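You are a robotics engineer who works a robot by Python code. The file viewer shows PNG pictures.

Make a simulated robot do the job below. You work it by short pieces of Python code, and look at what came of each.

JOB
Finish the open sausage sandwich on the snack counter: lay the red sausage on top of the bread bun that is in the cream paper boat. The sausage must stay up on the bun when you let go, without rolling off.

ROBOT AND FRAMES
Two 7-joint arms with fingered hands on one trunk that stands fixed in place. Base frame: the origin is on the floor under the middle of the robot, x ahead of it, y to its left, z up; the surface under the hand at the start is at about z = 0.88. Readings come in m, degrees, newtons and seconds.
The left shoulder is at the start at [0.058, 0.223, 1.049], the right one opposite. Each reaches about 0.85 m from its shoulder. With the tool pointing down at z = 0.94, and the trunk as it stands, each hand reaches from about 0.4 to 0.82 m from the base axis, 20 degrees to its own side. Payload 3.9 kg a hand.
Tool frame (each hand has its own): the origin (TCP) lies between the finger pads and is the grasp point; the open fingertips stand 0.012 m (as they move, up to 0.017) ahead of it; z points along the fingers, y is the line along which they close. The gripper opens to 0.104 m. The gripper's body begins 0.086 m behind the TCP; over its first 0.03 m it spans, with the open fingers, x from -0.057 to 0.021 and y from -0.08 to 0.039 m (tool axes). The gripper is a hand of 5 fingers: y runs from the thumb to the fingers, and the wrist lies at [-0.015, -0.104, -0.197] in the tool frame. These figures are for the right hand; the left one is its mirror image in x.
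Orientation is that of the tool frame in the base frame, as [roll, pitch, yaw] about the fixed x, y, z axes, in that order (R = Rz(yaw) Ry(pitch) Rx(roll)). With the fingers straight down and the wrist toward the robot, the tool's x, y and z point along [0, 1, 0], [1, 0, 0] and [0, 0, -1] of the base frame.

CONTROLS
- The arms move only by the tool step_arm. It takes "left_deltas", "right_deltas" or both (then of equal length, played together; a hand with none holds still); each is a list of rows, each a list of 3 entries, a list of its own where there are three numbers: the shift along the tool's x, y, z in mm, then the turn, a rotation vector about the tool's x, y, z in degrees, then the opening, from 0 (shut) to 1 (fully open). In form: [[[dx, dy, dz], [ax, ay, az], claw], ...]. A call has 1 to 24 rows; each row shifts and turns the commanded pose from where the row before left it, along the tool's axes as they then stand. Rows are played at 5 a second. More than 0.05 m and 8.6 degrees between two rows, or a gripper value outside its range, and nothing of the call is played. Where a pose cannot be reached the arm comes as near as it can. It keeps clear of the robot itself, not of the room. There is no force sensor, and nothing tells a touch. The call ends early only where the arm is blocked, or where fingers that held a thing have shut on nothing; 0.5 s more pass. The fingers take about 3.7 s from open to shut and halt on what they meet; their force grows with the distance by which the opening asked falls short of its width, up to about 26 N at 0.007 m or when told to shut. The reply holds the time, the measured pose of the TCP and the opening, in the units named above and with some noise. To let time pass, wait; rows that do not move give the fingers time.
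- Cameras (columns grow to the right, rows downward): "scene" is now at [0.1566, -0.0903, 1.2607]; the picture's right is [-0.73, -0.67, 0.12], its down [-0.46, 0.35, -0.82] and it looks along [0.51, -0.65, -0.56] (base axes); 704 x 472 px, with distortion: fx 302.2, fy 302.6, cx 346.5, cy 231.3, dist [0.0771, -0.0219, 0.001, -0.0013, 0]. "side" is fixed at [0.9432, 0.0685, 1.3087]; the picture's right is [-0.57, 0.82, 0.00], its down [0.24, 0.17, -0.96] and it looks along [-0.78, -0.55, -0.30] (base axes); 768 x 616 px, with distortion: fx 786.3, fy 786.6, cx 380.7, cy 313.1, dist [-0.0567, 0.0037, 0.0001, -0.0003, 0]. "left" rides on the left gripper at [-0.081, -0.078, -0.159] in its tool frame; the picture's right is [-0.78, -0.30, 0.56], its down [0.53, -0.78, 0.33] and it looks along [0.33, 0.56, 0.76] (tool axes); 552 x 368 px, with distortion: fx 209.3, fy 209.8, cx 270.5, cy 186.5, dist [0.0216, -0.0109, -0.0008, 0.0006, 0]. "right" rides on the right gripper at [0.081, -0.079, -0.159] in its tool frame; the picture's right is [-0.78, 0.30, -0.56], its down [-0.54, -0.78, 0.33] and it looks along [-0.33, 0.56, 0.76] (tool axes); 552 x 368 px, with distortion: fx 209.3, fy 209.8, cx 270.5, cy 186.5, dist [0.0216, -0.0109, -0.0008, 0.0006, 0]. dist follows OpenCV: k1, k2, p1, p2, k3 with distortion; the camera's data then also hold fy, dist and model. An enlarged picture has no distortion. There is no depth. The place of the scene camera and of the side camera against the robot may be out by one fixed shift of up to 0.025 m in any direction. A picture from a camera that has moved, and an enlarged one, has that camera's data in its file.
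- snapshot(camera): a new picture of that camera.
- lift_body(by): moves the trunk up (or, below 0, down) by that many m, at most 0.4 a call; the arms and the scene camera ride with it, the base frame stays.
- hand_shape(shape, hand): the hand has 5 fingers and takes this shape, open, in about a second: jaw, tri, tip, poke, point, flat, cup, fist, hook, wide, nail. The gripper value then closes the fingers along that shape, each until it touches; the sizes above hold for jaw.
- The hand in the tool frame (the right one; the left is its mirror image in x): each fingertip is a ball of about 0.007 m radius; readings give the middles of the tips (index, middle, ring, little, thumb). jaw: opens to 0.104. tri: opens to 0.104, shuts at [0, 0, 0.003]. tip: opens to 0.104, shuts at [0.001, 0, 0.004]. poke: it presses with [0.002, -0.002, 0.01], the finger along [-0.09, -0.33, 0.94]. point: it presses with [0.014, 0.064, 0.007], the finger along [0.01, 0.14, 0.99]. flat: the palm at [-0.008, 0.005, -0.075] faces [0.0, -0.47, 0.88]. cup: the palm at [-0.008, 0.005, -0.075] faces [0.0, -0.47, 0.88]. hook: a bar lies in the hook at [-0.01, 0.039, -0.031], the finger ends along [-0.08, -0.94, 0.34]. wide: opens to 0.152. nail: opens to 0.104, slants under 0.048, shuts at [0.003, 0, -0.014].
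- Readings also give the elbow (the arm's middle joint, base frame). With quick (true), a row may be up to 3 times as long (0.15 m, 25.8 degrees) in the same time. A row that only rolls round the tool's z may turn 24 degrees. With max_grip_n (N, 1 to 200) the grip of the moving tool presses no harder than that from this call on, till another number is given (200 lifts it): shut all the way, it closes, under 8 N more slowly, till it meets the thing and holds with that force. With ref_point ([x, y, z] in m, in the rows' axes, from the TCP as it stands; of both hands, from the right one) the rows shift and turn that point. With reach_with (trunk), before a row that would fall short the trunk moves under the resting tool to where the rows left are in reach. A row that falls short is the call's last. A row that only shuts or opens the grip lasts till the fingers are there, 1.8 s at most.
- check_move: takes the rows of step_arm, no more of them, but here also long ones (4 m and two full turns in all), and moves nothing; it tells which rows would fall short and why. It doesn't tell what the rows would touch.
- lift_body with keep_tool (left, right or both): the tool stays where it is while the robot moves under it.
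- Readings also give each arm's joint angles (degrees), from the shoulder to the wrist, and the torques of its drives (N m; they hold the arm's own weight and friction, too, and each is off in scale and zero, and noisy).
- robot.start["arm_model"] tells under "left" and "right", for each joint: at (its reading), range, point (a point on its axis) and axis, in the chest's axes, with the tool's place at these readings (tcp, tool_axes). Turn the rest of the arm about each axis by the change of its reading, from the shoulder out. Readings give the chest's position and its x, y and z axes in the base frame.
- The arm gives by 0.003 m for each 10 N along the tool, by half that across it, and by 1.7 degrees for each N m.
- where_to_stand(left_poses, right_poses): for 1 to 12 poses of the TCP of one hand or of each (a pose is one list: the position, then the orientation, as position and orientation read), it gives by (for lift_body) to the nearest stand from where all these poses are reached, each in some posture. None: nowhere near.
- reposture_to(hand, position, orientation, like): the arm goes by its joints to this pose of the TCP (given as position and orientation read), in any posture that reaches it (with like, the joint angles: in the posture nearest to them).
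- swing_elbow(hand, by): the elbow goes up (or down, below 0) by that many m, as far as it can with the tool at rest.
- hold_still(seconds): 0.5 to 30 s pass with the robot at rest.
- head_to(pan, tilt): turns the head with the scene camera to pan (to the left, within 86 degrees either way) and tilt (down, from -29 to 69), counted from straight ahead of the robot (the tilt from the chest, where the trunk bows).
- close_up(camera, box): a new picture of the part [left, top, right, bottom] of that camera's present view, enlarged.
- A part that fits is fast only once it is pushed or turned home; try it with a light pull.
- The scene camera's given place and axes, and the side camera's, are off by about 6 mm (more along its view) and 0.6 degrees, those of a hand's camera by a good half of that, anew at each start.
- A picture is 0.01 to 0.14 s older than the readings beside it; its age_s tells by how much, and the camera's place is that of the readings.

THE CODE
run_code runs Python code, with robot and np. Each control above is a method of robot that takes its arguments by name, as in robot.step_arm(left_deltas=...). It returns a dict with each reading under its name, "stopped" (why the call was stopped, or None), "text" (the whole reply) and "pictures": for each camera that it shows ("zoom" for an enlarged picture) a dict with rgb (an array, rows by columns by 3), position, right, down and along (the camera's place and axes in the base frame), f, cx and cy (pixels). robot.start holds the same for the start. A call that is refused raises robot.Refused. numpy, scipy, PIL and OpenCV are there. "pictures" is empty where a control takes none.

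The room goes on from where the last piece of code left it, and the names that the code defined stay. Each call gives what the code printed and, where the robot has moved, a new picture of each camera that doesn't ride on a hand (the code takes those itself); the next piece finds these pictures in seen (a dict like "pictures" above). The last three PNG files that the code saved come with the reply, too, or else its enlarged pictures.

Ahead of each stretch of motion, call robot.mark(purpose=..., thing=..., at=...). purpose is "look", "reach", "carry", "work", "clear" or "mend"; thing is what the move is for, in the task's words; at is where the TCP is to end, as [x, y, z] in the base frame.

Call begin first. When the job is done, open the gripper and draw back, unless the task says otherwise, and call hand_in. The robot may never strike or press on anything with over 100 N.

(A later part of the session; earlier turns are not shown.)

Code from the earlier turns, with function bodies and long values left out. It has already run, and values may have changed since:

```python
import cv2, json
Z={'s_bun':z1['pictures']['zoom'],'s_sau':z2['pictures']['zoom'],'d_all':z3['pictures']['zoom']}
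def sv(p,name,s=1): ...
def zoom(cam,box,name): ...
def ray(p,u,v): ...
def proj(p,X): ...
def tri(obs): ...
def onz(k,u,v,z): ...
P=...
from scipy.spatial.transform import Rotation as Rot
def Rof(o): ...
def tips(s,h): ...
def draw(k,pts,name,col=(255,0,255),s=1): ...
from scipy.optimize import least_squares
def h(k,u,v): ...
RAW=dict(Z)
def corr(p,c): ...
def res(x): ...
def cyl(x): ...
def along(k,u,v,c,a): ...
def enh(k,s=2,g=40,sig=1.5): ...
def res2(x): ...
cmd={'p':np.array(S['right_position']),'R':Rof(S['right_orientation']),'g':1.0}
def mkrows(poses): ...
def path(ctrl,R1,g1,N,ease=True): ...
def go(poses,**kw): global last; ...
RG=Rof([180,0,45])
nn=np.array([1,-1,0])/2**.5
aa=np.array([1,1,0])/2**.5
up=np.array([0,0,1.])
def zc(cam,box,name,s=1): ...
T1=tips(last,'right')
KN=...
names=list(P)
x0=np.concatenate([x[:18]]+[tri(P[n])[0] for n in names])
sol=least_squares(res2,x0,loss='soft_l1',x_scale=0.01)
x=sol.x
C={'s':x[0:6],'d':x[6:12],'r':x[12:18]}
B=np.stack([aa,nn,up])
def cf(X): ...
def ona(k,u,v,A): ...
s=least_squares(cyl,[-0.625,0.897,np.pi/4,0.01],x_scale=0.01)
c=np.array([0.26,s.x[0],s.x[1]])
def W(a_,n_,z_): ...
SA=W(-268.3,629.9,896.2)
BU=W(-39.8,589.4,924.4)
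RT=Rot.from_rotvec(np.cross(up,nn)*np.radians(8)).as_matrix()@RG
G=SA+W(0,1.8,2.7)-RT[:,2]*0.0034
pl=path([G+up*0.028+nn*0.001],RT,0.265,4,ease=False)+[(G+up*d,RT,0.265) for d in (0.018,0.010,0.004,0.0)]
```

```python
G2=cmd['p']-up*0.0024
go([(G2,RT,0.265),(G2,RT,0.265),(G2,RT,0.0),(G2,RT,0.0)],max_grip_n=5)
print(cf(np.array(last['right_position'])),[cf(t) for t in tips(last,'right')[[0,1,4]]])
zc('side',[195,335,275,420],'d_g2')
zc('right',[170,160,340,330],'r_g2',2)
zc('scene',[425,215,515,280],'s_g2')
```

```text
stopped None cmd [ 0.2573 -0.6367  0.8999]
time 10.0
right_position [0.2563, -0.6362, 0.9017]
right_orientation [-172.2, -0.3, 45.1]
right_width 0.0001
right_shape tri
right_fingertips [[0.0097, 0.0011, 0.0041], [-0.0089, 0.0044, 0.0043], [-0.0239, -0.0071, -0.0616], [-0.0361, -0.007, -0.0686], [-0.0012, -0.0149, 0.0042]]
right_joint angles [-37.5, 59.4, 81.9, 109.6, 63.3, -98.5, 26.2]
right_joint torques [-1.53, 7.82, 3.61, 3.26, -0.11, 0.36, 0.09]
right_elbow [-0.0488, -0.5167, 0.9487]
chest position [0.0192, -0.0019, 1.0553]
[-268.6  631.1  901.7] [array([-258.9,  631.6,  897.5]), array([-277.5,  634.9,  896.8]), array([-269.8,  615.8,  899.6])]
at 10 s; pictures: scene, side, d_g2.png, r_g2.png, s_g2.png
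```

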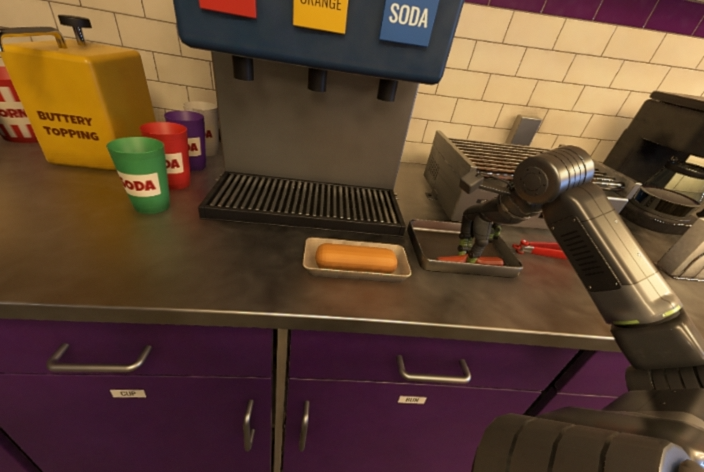

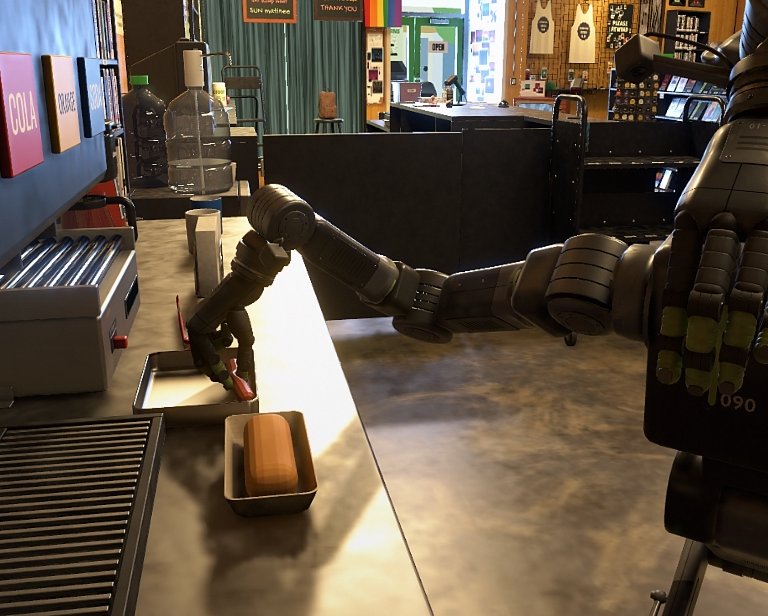

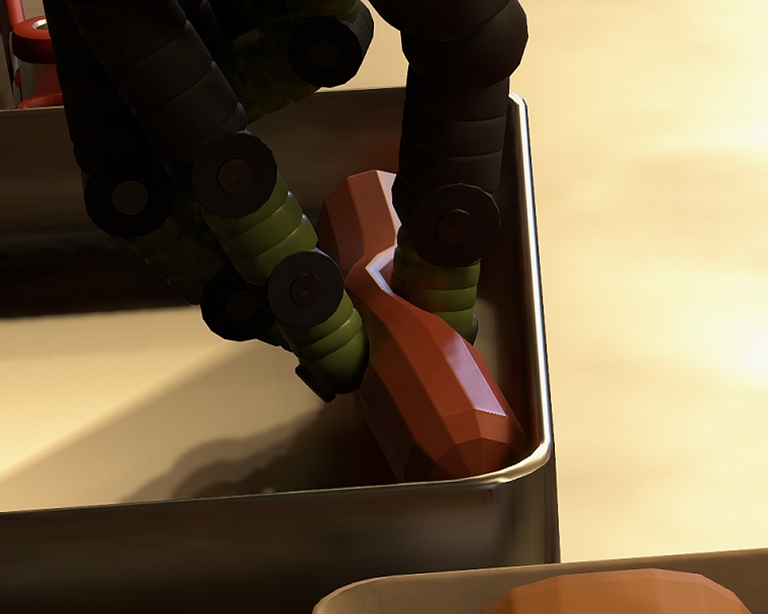

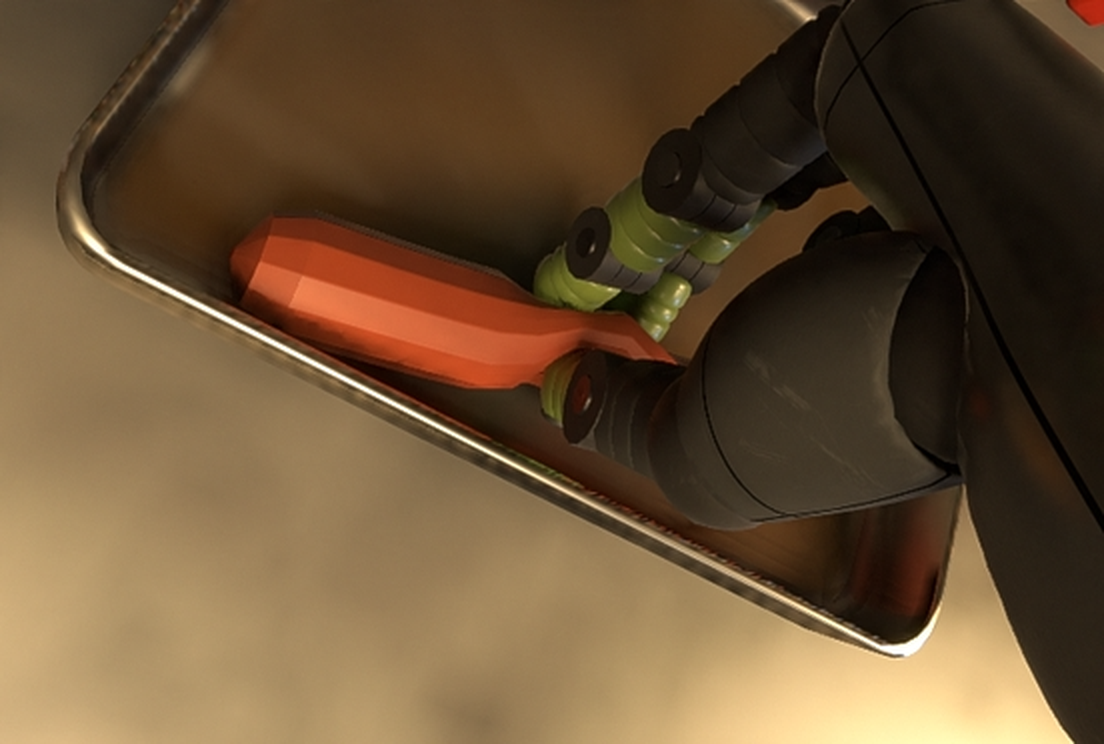

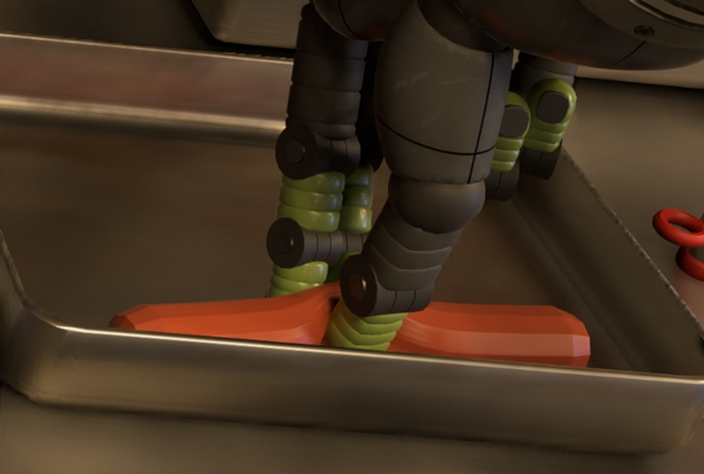

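```python
robot.mark(purpose='mend',thing='red sausage',at=G2.round(4).tolist())
go([(G2,RT,0.135),(G2,RT,0.135)])
print(cf(np.array(last['right_position'])),[cf(t) for t in tips(last,'right')[[0,1,4]]])
zc('side',[195,335,275,420],'d_g3')
zc('right',[170,160,340,330],'r_g3',2)
zc('scene',[425,215,515,280],'s_g3')
```

```text
stopped None cmd [ 0.2573 -0.6367  0.8999]
time 11.4
right_position [0.2561, -0.6362, 0.9014]
right_orientation [-172.2, -0.3, 45.1]
right_width 0.0149
right_shape tri
right_fingertips [[0.0082, 0.0144, 0.0045], [-0.0074, 0.0155, 0.0041], [-0.0256, -0.0072, -0.0551], [-0.0362, -0.0081, -0.062], [0.0006, -0.0141, 0.003]]
right_joint angles [-37.5, 59.4, 81.8, 109.7, 63.3, -98.4, 26.2]
right_joint torques [-1.29, 7.81, 3.89, 3.33, -0.12, 0.58, 0.1]
right_elbow [-0.0488, -0.5167, 0.9487]
chest position [0.0192, -0.002, 1.0553]
[-268.8  631.   901.4] [array([-260.5,  644.6,  895. ]), array([-276.1,  645.8,  895.2]), array([-268.2,  616.6,  900.3])]
at 11 s; pictures: scene, side, d_g3.png, r_g3.png, s_g3.png
```

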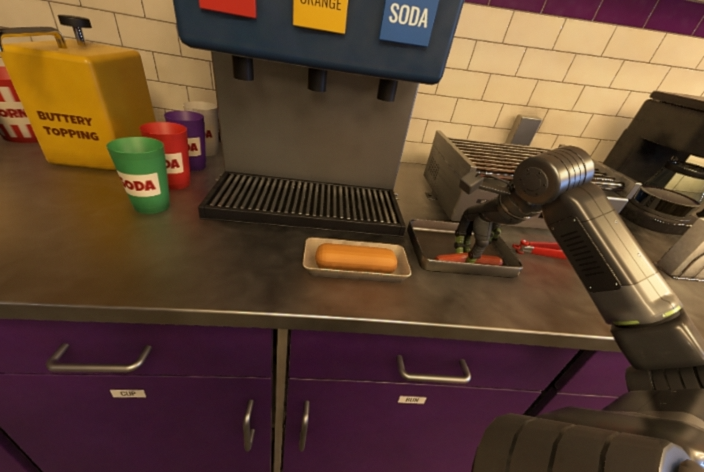

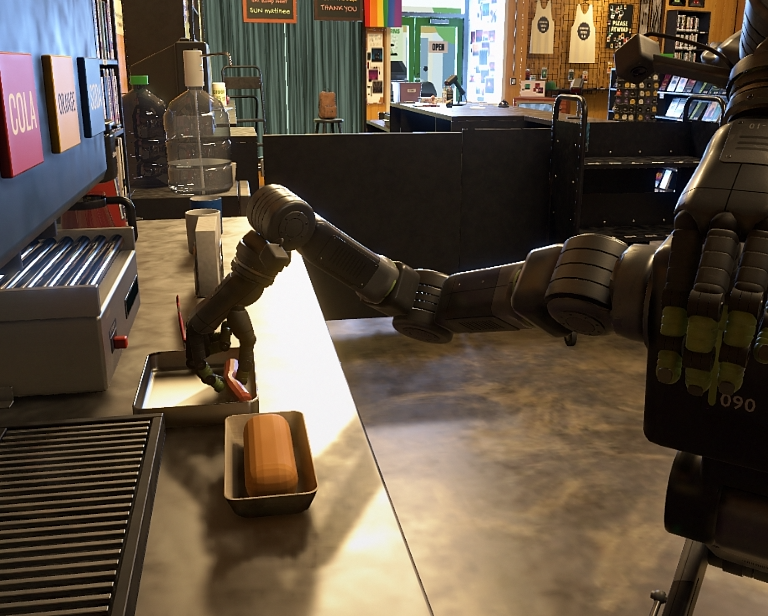

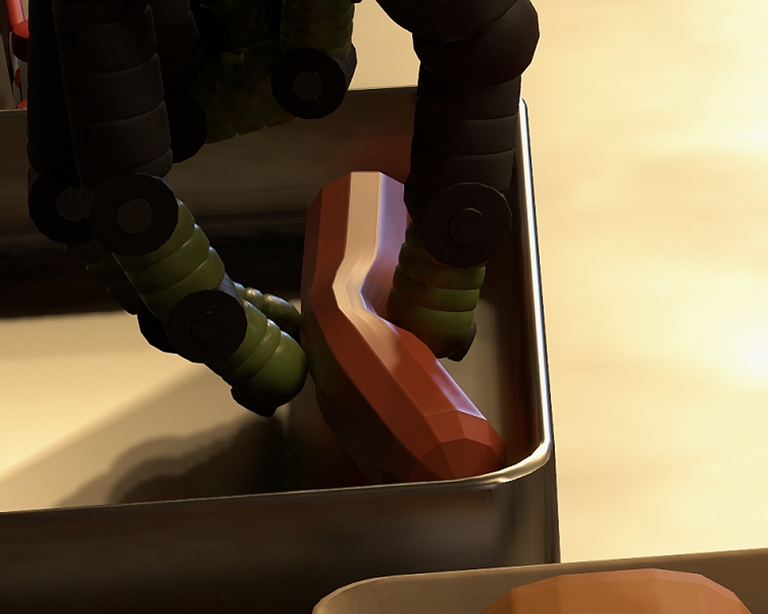

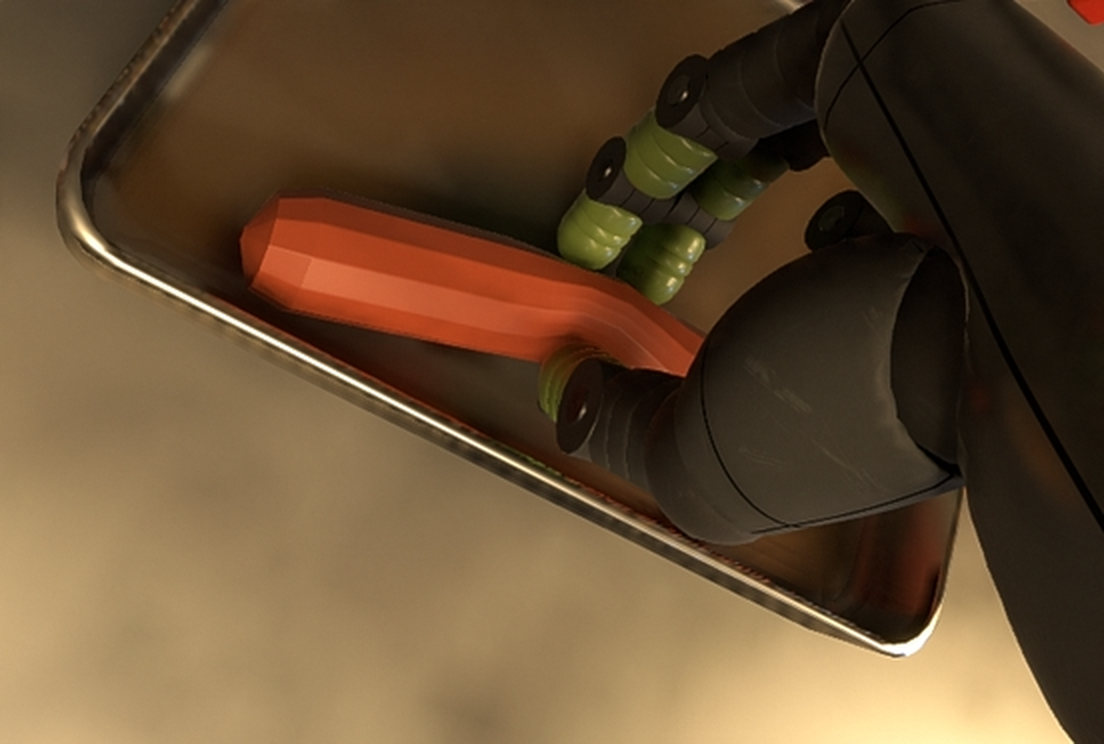

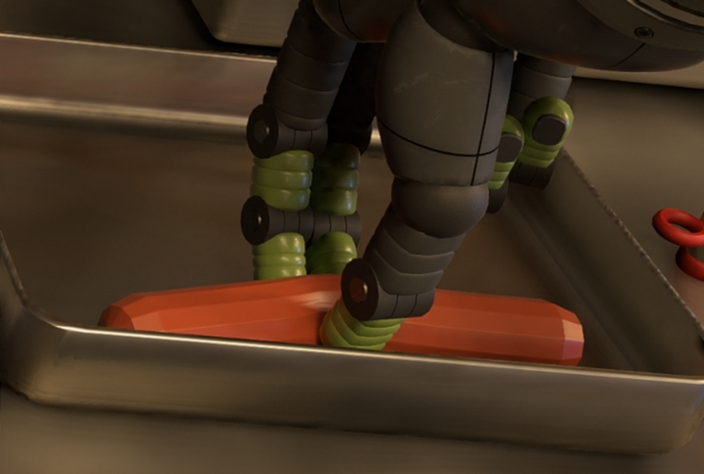

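```python
robot.mark(purpose='carry',thing='red sausage',at=(BU+up*0.017).round(4).tolist())
pl=[(G2+W(0,n_,z_),RT,0.135) for n_,z_ in [(0.5,3),(1,8),(2,15),(2,24),(2,34),(2,44),(2,52)]]
go(pl)
print(cf(np.array(last['right_position'])),[cf(t) for t in tips(last,'right')[[0,1,4]]])
zc('side',[190,305,275,400],'d_l1')
zc('right',[170,160,340,330],'r_l1',2)
zc('scene',[425,195,525,275],'s_l1')
```

```text
stopped None cmd [ 0.2587 -0.6381  0.9519]
time 13.2
right_position [0.2583, -0.6402, 0.9521]
right_orientation [-172.2, -0.4, 45.1]
right_width 0.0142
right_shape tri
right_fingertips [[0.0082, 0.0144, 0.0045], [-0.0074, 0.0155, 0.0041], [-0.0256, -0.0072, -0.0551], [-0.0362, -0.0086, -0.0614], [0.0006, -0.0141, 0.003]]
right_joint angles [-35.7, 65.1, 87.7, 106.6, 65.2, -106.0, 25.6]
right_joint torques [-0.75, 8.6, 3.26, 2.91, -0.13, 0.5, 0.03]
right_elbow [-0.0285, -0.5293, 0.9634]
chest position [0.0193, -0.0021, 1.0553]
[-270.   635.3  952.1] [array([-261.8,  649. ,  945.7]), array([-277.4,  650.1,  945.9]), array([-269.5,  621. ,  951. ])]
at 13 s; pictures: scene, side, d_l1.png, r_l1.png, s_l1.png
```

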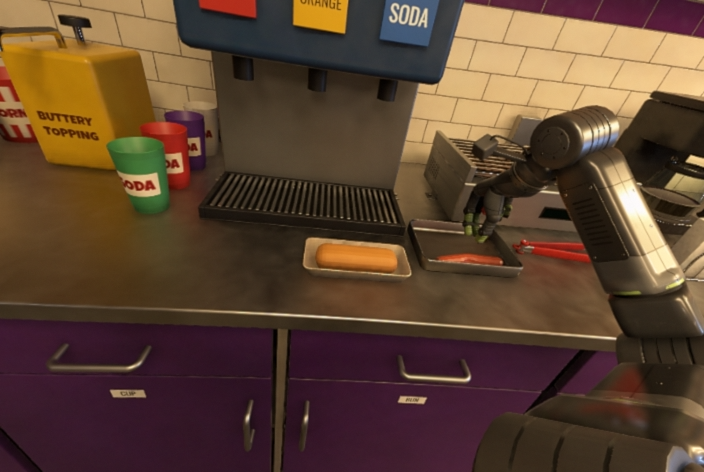

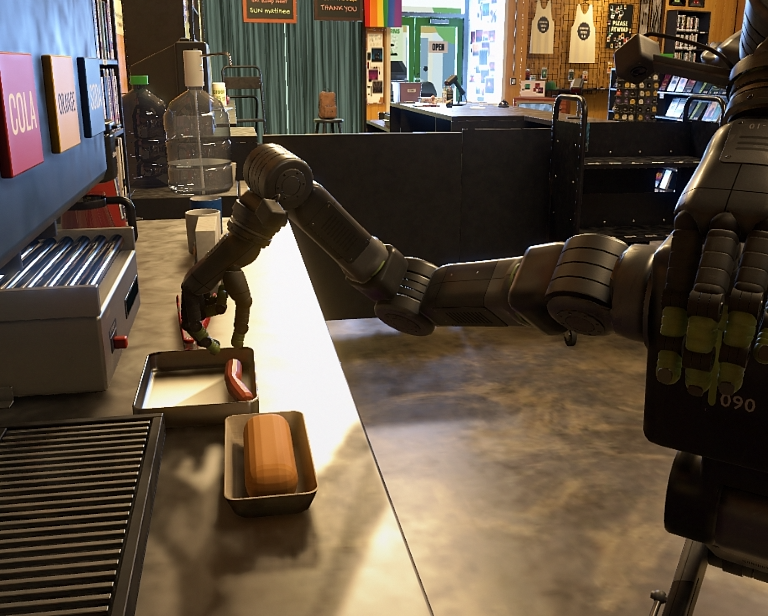

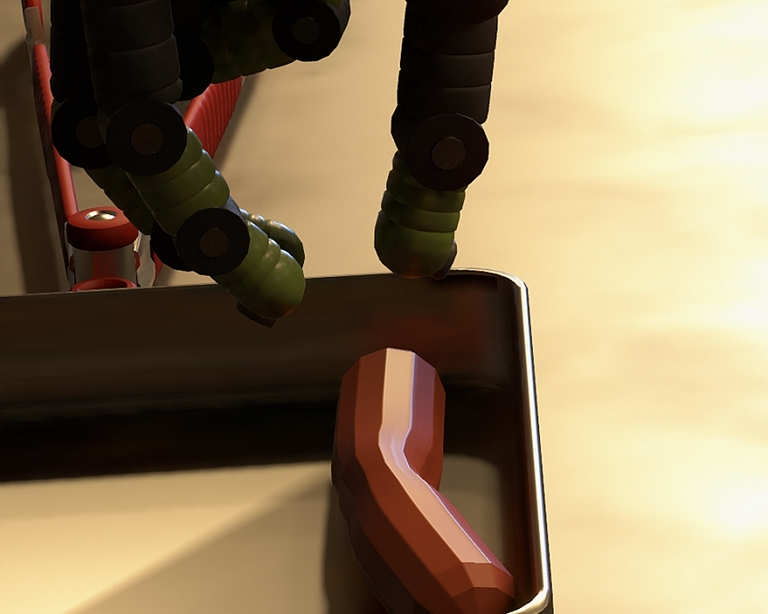

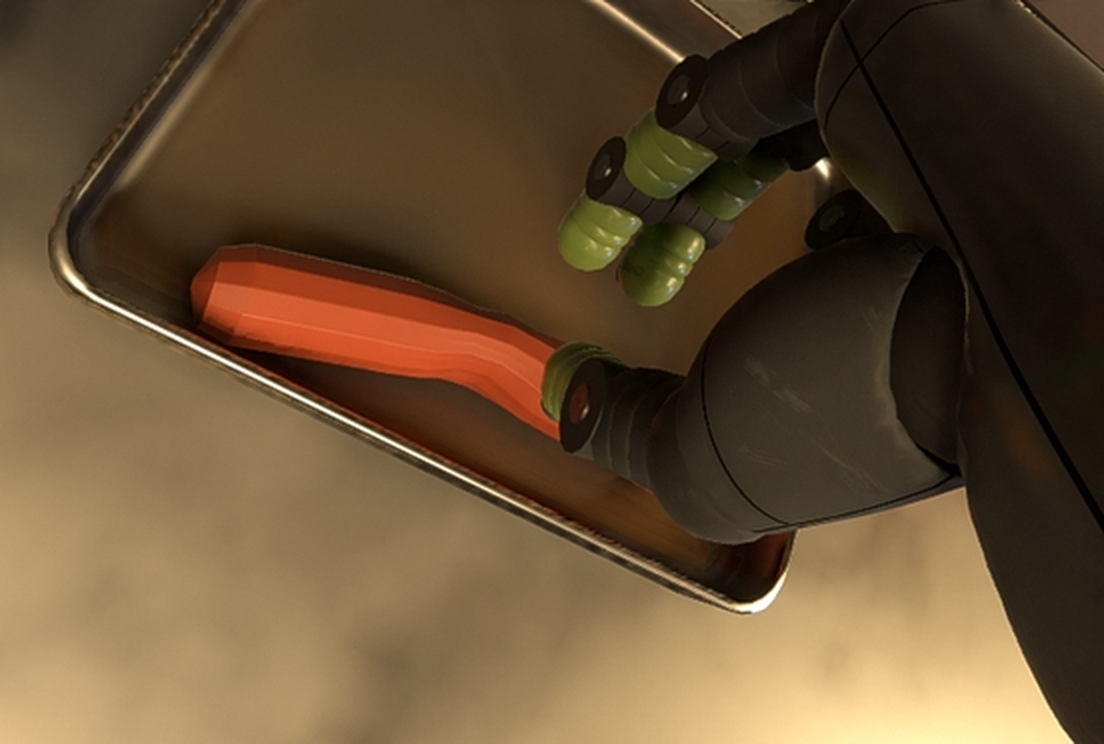

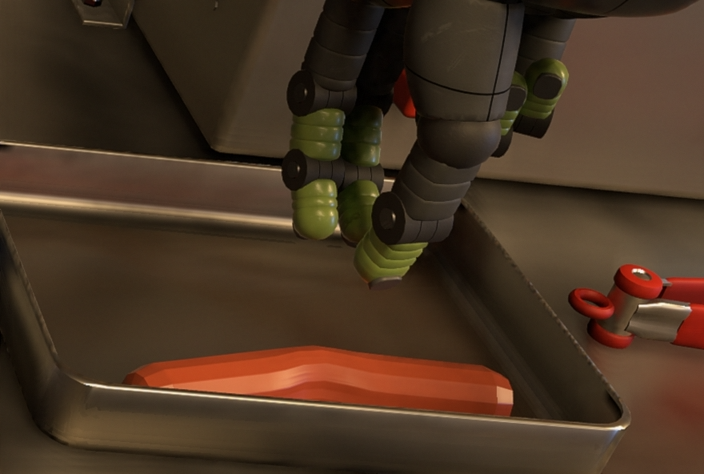

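```python
zc('side',[212,350,266,410],'d_m0');zc('right',[165,190,300,290],'r_m0');zc('scene',[430,235,512,280],'s_m0')
robot.mark(purpose='mend',thing='red sausage',at=G2.round(4).tolist())
last=robot.hold_still(seconds=2)
print(cf(np.array(last['right_position'])),last['right_orientation'])
zc('side',[212,350,266,410],'d_m1');zc('right',[165,190,300,290],'r_m1',2);zc('scene',[430,235,512,280],'s_m1',2)
def redmask(k):
    im=cv2.GaussianBlur(Z[k]['rgb'].astype(float),(0,0),1);return (im[...,0]>2.0*im[...,1])&(im[...,0]>70)
for c_ in 'drs':
    m0,m1=redmask(c_+'_m0'),redmask(c_+'_m1');print(c_,m0.sum(),m1.sum(),(m0^m1).sum(),np.argwhere(m0).mean(0),np.argwhere(m1).mean(0))
```

```text
[-270.   635.4  951.9] [-172.2, -0.3, 45.1]
d 29437 29436 295 [314.3923 370.5349] [314.4235 370.6361]
r 25759 25733 1130 [172.4358 210.2585] [172.6365 209.8011]
s 31999 32017 262 [249.4459 377.363 ] [249.2814 377.1285]
at 15 s; pictures: scene, side, d_m1.png, r_m1.png, s_m1.png
```

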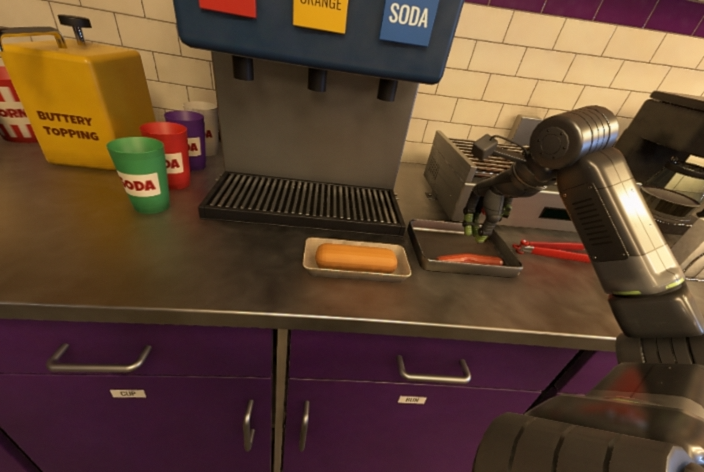

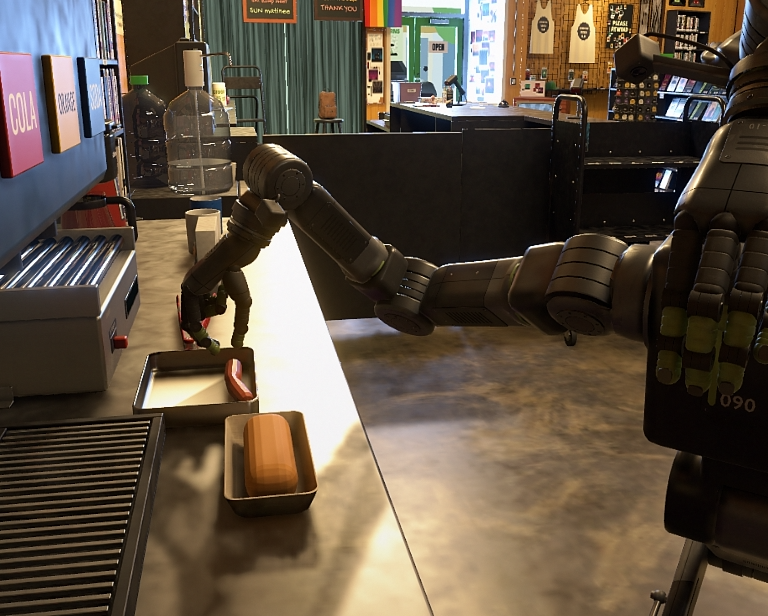

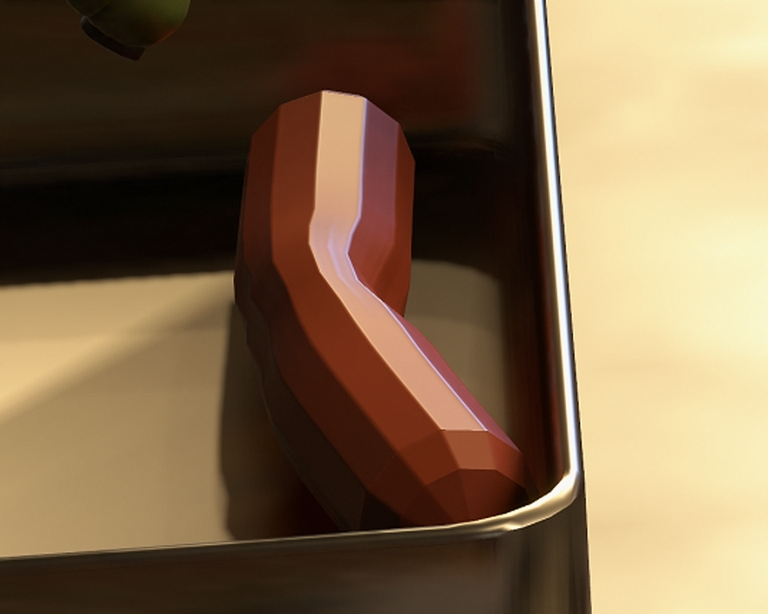

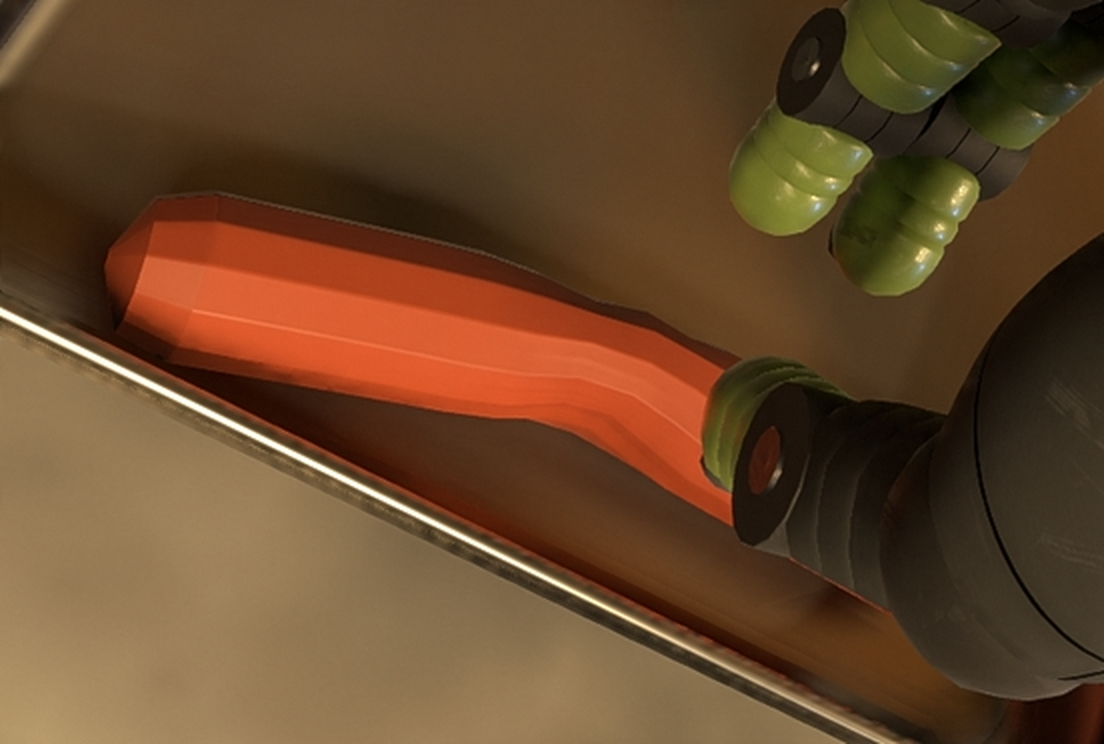

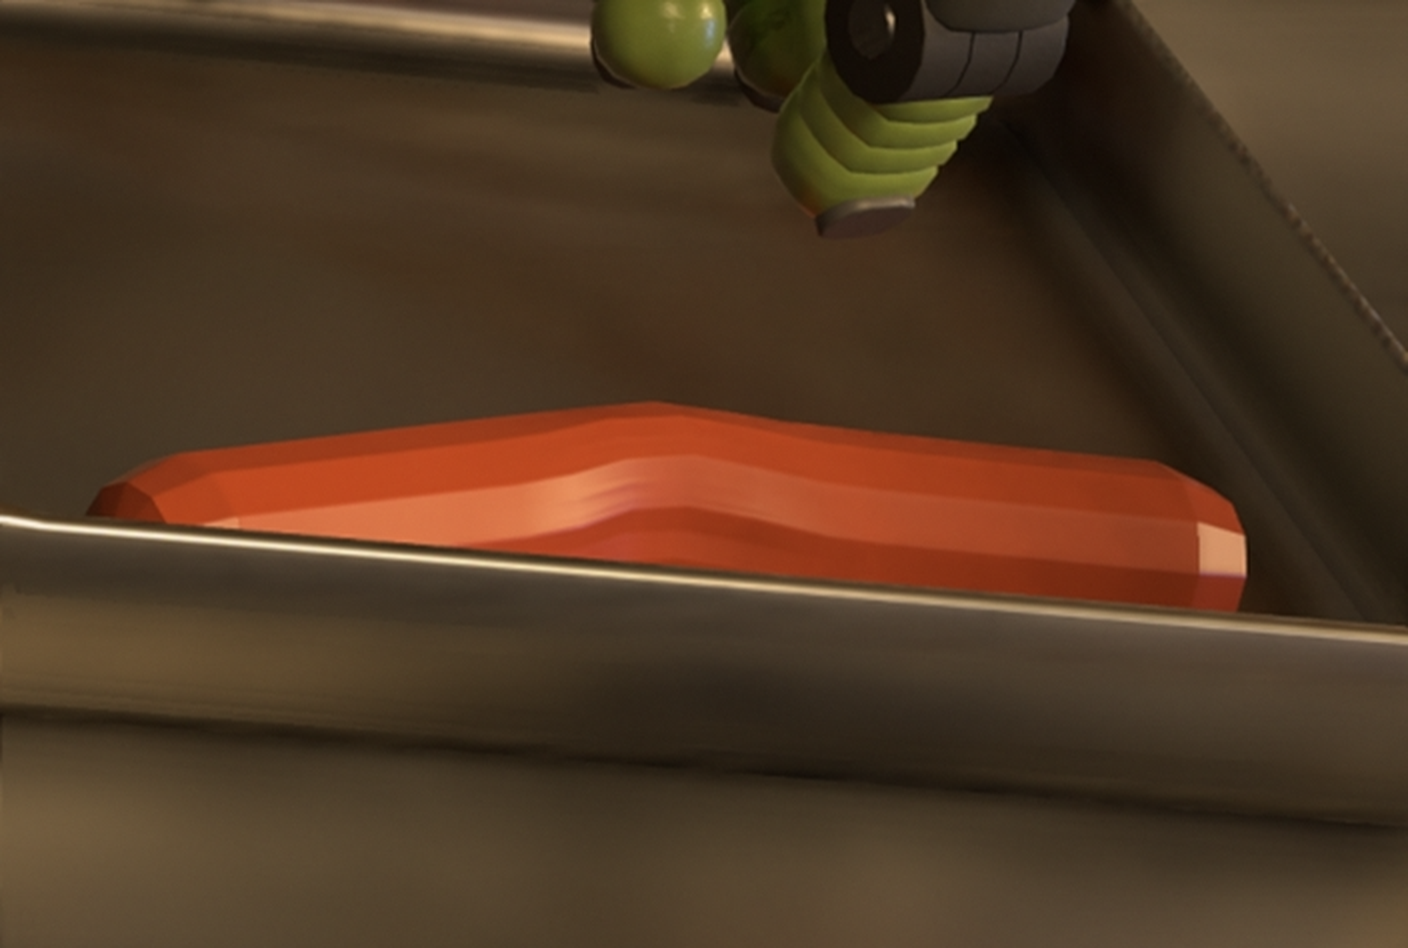

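```python
print('near top',cf(tri([('d_m1',443,430),h('r_m1',203,265)])[0]),tri([('d_m1',443,430),h('r_m1',203,265)])[1])
print('near 30',cf(tri([('d_m1',487,431),h('r_m1',193,309)])[0]),tri([('d_m1',487,431),h('r_m1',193,309)])[1])
print('far 30',cf(tri([('d_m1',365,97),h('s_m1',1198,521)])[0]),tri([('d_m1',365,97),h('s_m1',1198,521)])[1])
print('far 60',cf(tri([('d_m1',397,122),h('s_m1',1198,521)])[0]),tri([('d_m1',397,122),h('s_m1',1198,521)])[1])
print('far side (z 900)');
for u,v in [(218,192),(350,221),(480,251),(540,274),(595,300),(650,313),(690,337),(735,355)]: print(cf(onz(*h('r_m1',u,v),0.899)))
print('near side (z 893)')
for u,v in [(170,364),(320,391),(470,416),(530,419),(575,434),(620,459),(680,492),(730,523),(800,567),(885,612)]: print(cf(onz(*h('r_m1',u,v),0.894)))
print('tip',cf(onz(*h('r_m1',105,265),0.896)))
print('rim',cf(onz(*h('r_m1',400,507),0.911)))
for u,v in [(235,285),(246,335),(262,385),(405,315),(309,243),(348,253)]: print(u,v,cf(ona('d_m1',u,v,-0.268)),cf(onz('d_m1',u,v,0.896)))
for u,v in [(246,160),(414,163)]: print(cf(onz('d_m1',u,v,0.898)))
```

```text
near top [-207.9  612.2  907.4] [0.2, 0.2]
near 30 [-209.9  607.   906. ] [0.3, 0.3]
far 30 [-329.2  620.6  905.9] [0.0, 0.0]
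far 60 [-326.6  617.5  905.4] [2.5, 2.5]
far side (z 900)
[-205.6  622.6  899. ]
[-222.7  627.6  899. ]
[-240.9  632.6  899. ]
[-250.5  634.   899. ]
[-259.8  634.7  899. ]
[-268.6  637.   899. ]
[-276.1  636.9  899. ]
[-284.3  638.   899. ]
near side (z 893)
[-212.4  601.3  894. ]
[-231.5  606.7  894. ]
[-252.2  612.8  894. ]
[-260.6  616.2  894. ]
[-267.9  617.3  894. ]
[-276.   617.1  894. ]
[-287.2  617.   894. ]
[-296.9  616.4  894. ]
[-311.1  615.5  894. ]
[-328.5  615.4  894. ]
tip [-198.7  608.4  896. ]
rim [-244.2  596.8  911. ]
235 285 [-268.   637.6  904.1] [-288.4  638.3  896. ]
246 335 [-268.   636.6  897.2] [-270.8  636.7  896. ]
262 385 [-268.   635.   890.1] [-253.6  634.6  896. ]
405 315 [-268.   616.4  898.4] [-273.9  616.5  896. ]
309 243 [-268.   628.   909.2] [-301.7  628.8  896. ]
348 253 [-268.   623.1  907.5] [-297.1  623.7  896. ]
[-328.7  637.   898. ]
[-323.4  614.6  898. ]
at 15 s; pictures: none, as the robot has not moved
```

```python
def Rt(th,yaw=0): return Rot.from_rotvec(up*np.radians(yaw)).as_matrix()@Rot.from_rotvec(np.cross(up,nn)*np.radians(th)).as_matrix()@RG
G3=W(-268.3,638.0,897.0)
robot.mark(purpose='mend',thing='red sausage',at=G3.round(4).tolist())
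pl=[(W(-268.3,n_,z_),Rt(t_),g_) for n_,z_,t_,g_ in [(633.5,945,8,0.18),(632.5,935,8,0.23),(631.5,924,8,0.26),(631.3,914,8,0.26),(631.3,906,8,0.26),(632.3,901,7,0.26),(635,898.5,3.5,0.26),(638,897,0,0.26),(638,897,0,0.26)]]
pl+=[(G3,RG,0.075),(G3,RG,0.075)]
go(pl,max_grip_n=3)
print(cf(np.array(last['right_position'])),[cf(t) for t in tips(last,'right')[[0,1,4]]])
zc('side',[195,335,275,420],'d_g4')
zc('right',[170,160,340,330],'r_g4',2)
zc('scene',[425,215,515,280],'s_g4')
```

```text
stopped None cmd [ 0.2614 -0.6409  0.897 ]
time 18.7
right_position [0.2606, -0.6402, 0.9006]
right_orientation [179.8, -0.3, 45.3]
right_width 0.011
right_shape tri
right_fingertips [[0.0088, 0.0108, 0.0044], [-0.0076, 0.0117, 0.0037], [-0.0258, -0.0059, -0.0599], [-0.0368, -0.0069, -0.066], [0.0003, -0.0142, 0.0014]]
right_joint angles [-36.2, 54.9, 81.1, 114.6, 58.8, -92.4, 26.1]
right_joint torques [-1.69, 7.35, 3.61, 3.48, -0.16, 0.57, 0.08]
right_elbow [-0.0615, -0.5011, 0.9281]
chest position [0.0191, -0.0019, 1.0554]
[-268.4  637.   900.6] [array([-259.5,  647.7,  896.3]), array([-275.9,  648.7,  896.9]), array([-268.2,  622.8,  899.2])]
at 19 s; pictures: scene, side, d_g4.png, r_g4.png, s_g4.png
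```

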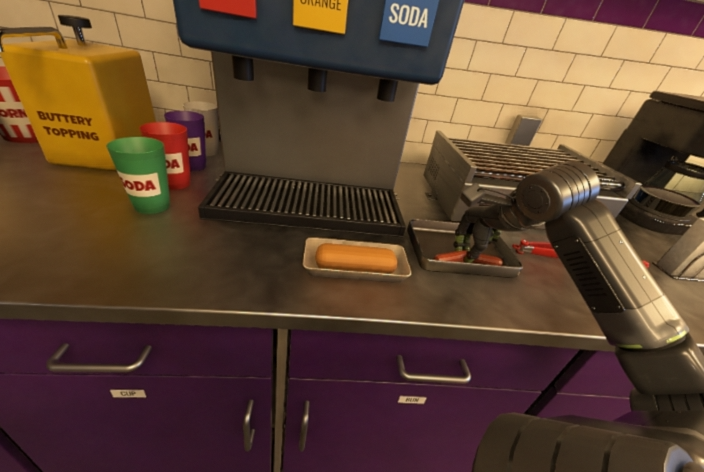

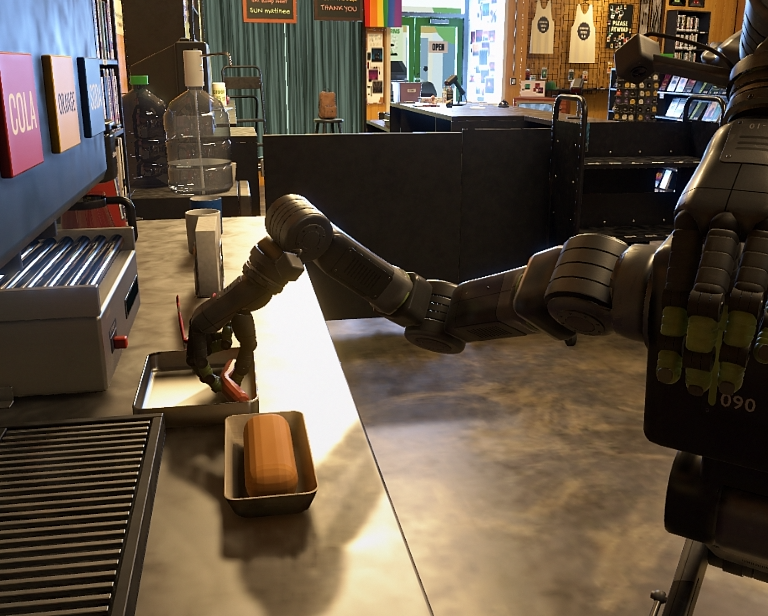

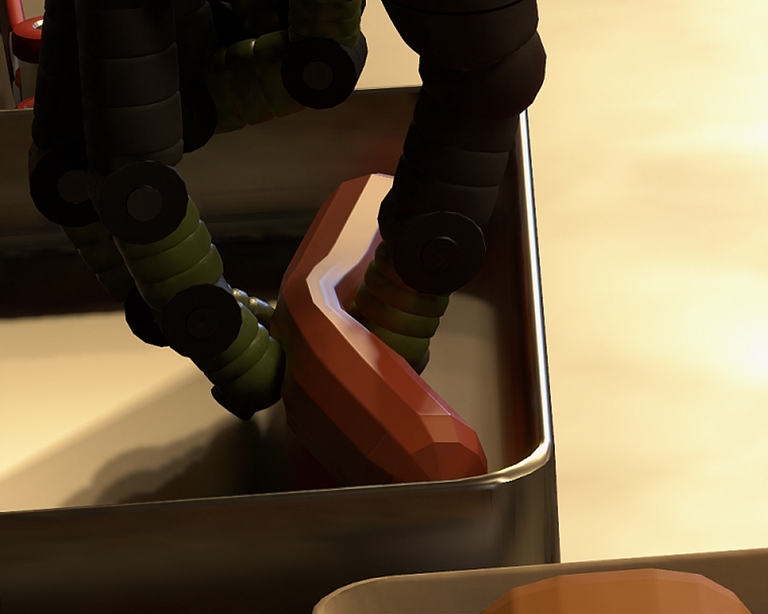

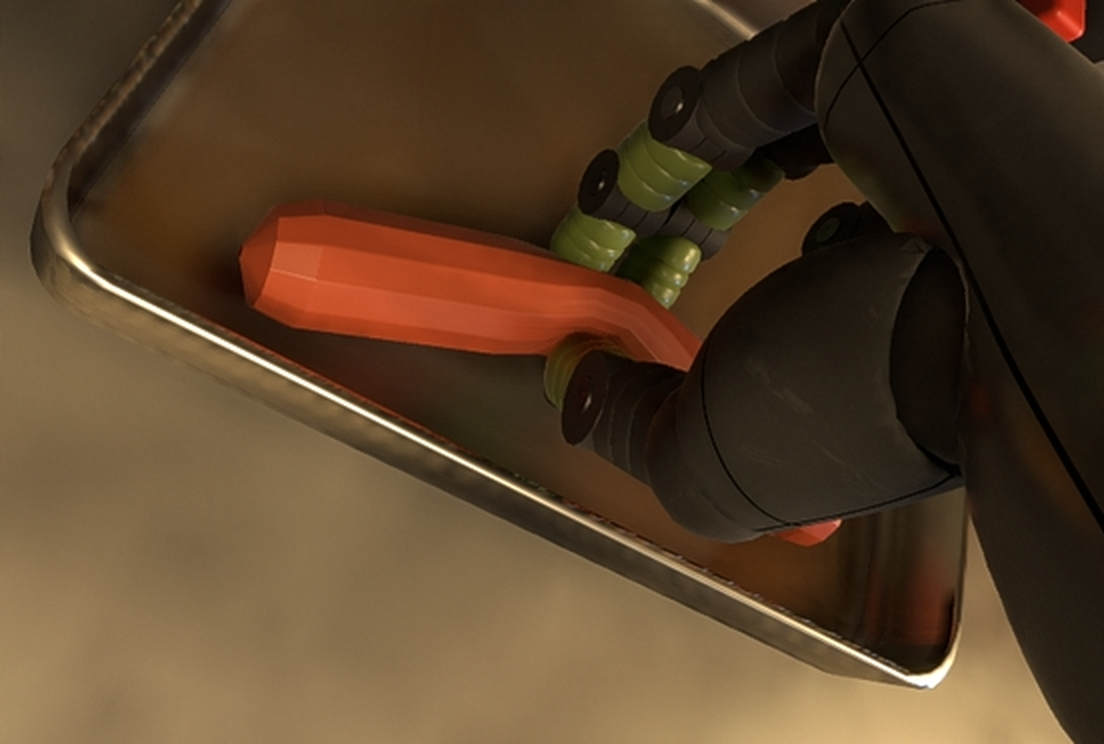

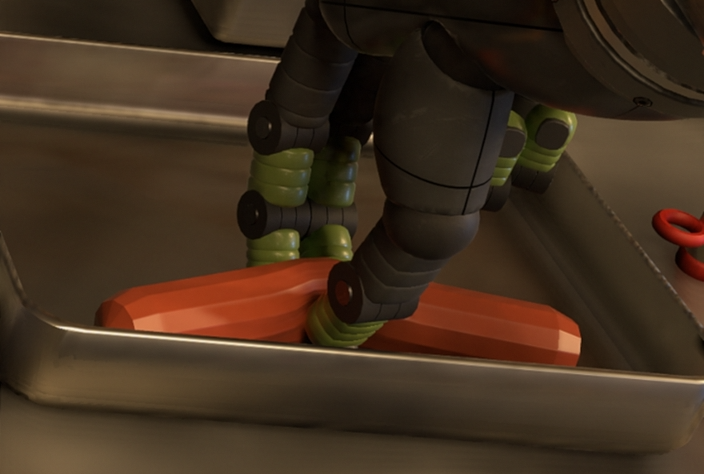

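```python
robot.mark(purpose='carry',thing='red sausage',at=(BU+up*0.017).round(4).tolist())
pl=[(G3+W(0,-1,z_),RG,0.075) for z_ in [3,7,12,17,22,27]]
go(pl)
print(cf(np.array(last['right_position'])),[cf(t) for t in tips(last,'right')[[0,1,4]]])
zc('side',[195,325,275,410],'d_l2')
zc('right',[170,160,340,330],'r_l2',2)
zc('scene',[425,215,515,280],'s_l2')
```

```text
stopped None cmd [ 0.2607 -0.6401  0.924 ]
time 20.4
right_position [0.2605, -0.6397, 0.9244]
right_orientation [179.8, -0.3, 45.3]
right_width 0.0109
right_shape tri
right_fingertips [[0.0088, 0.0108, 0.0044], [-0.0078, 0.0111, 0.0039], [-0.0257, -0.0061, -0.0604], [-0.037, -0.0079, -0.0672], [0.0003, -0.0142, 0.0014]]
right_joint angles [-35.6, 57.4, 84.6, 113.9, 60.4, -96.4, 25.8]
right_joint torques [-1.15, 8.63, 3.8, 3.46, -0.15, 0.57, 0.16]
right_elbow [-0.0563, -0.5108, 0.9344]
chest position [0.0192, -0.0021, 1.0554]
[-268.1  636.5  924.4] [array([-259.3,  647.3,  920.1]), array([-275.9,  647.7,  920.5]), array([-267.9,  622.3,  923. ])]
at 21 s; pictures: scene, side, d_l2.png, r_l2.png, s_l2.png
```

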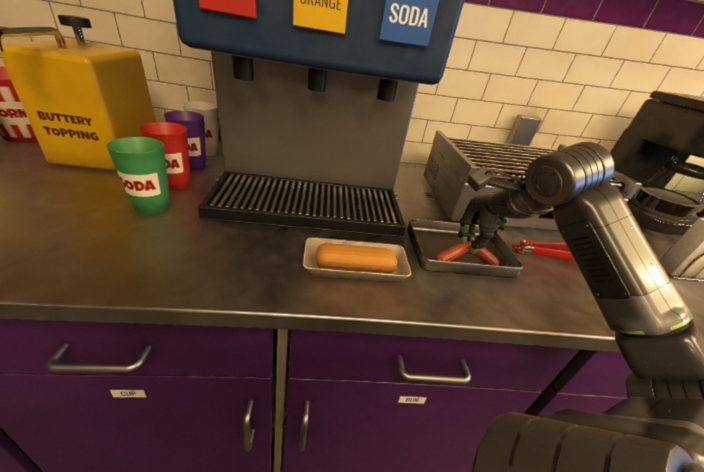

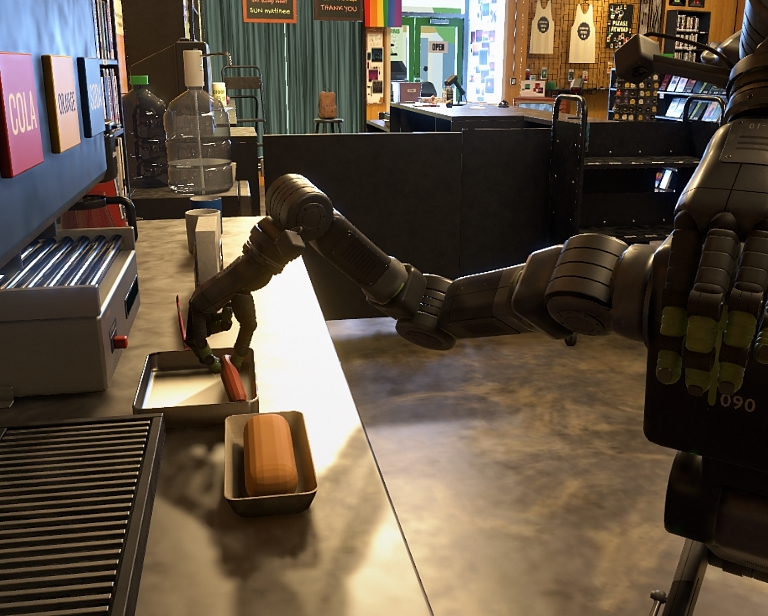

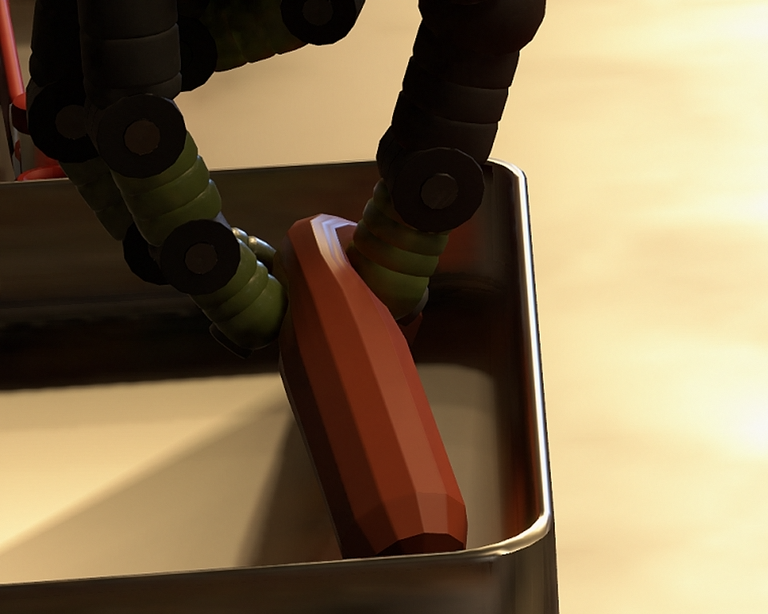

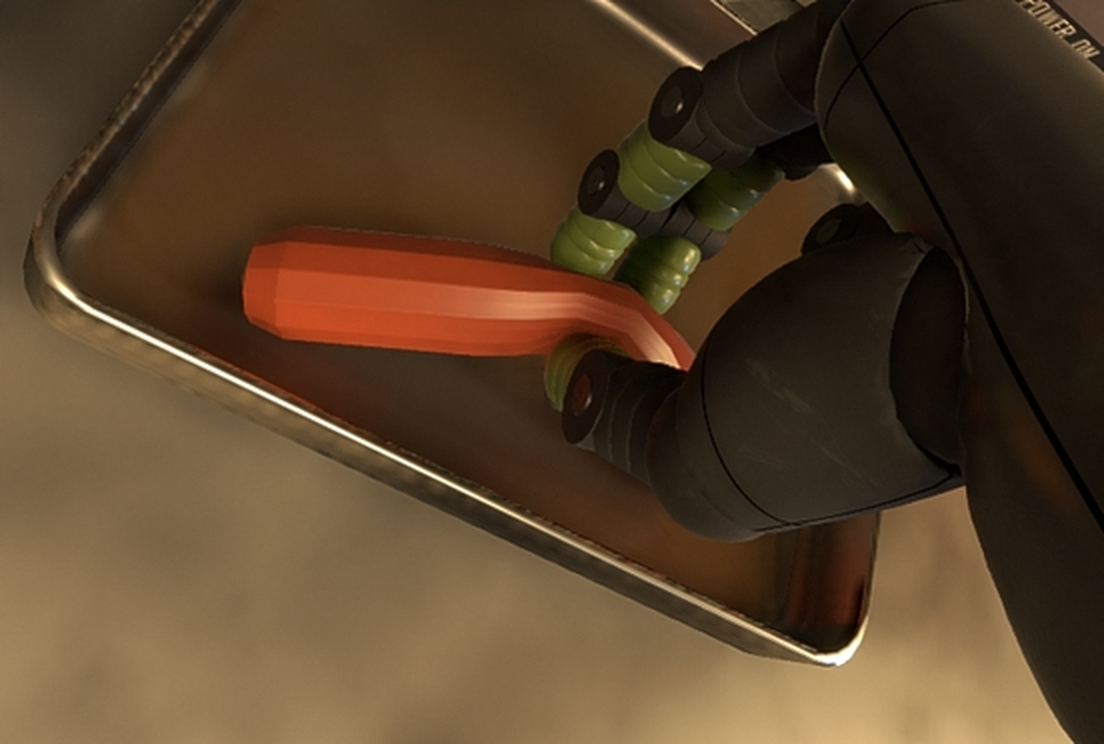

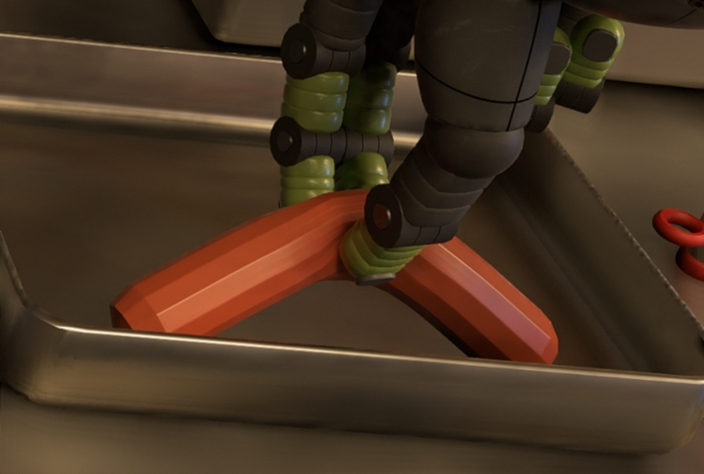

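```python
pl=[(G3+W(0,-1,z_),RG,0.075) for z_ in [31,36,42,48,54,59,62]]
go(pl)
print(cf(np.array(last['right_position'])),[cf(t) for t in tips(last,'right')[[0,1,4]]])
zc('side',[190,305,275,405],'d_l3')
zc('right',[170,160,340,330],'r_l3',2)
zc('scene',[425,205,525,275],'s_l3')
```

```text
stopped None cmd [ 0.2607 -0.6401  0.959 ]
time 22.4
right_position [0.2616, -0.6381, 0.9607]
right_orientation [179.8, -0.3, 45.3]
right_width 0.0109
right_shape tri
right_fingertips [[0.0088, 0.0108, 0.0044], [-0.0078, 0.0111, 0.0039], [-0.0257, -0.0061, -0.0604], [-0.037, -0.0079, -0.0672], [0.0003, -0.0142, 0.0014]]
right_joint angles [-34.6, 61.7, 88.8, 112.1, 62.1, -101.9, 25.7]
right_joint torques [-0.8, 8.49, 3.69, 2.78, -0.15, 0.6, 0.11]
right_elbow [-0.0357, -0.5204, 0.9504]
chest position [0.0193, -0.0021, 1.0554]
[-266.2  636.2  960.7] [array([-257.3,  647. ,  956.4]), array([-273.9,  647.3,  956.8]), array([-266. ,  622. ,  959.3])]
at 22 s; pictures: scene, side, d_l3.png, r_l3.png, s_l3.png
```

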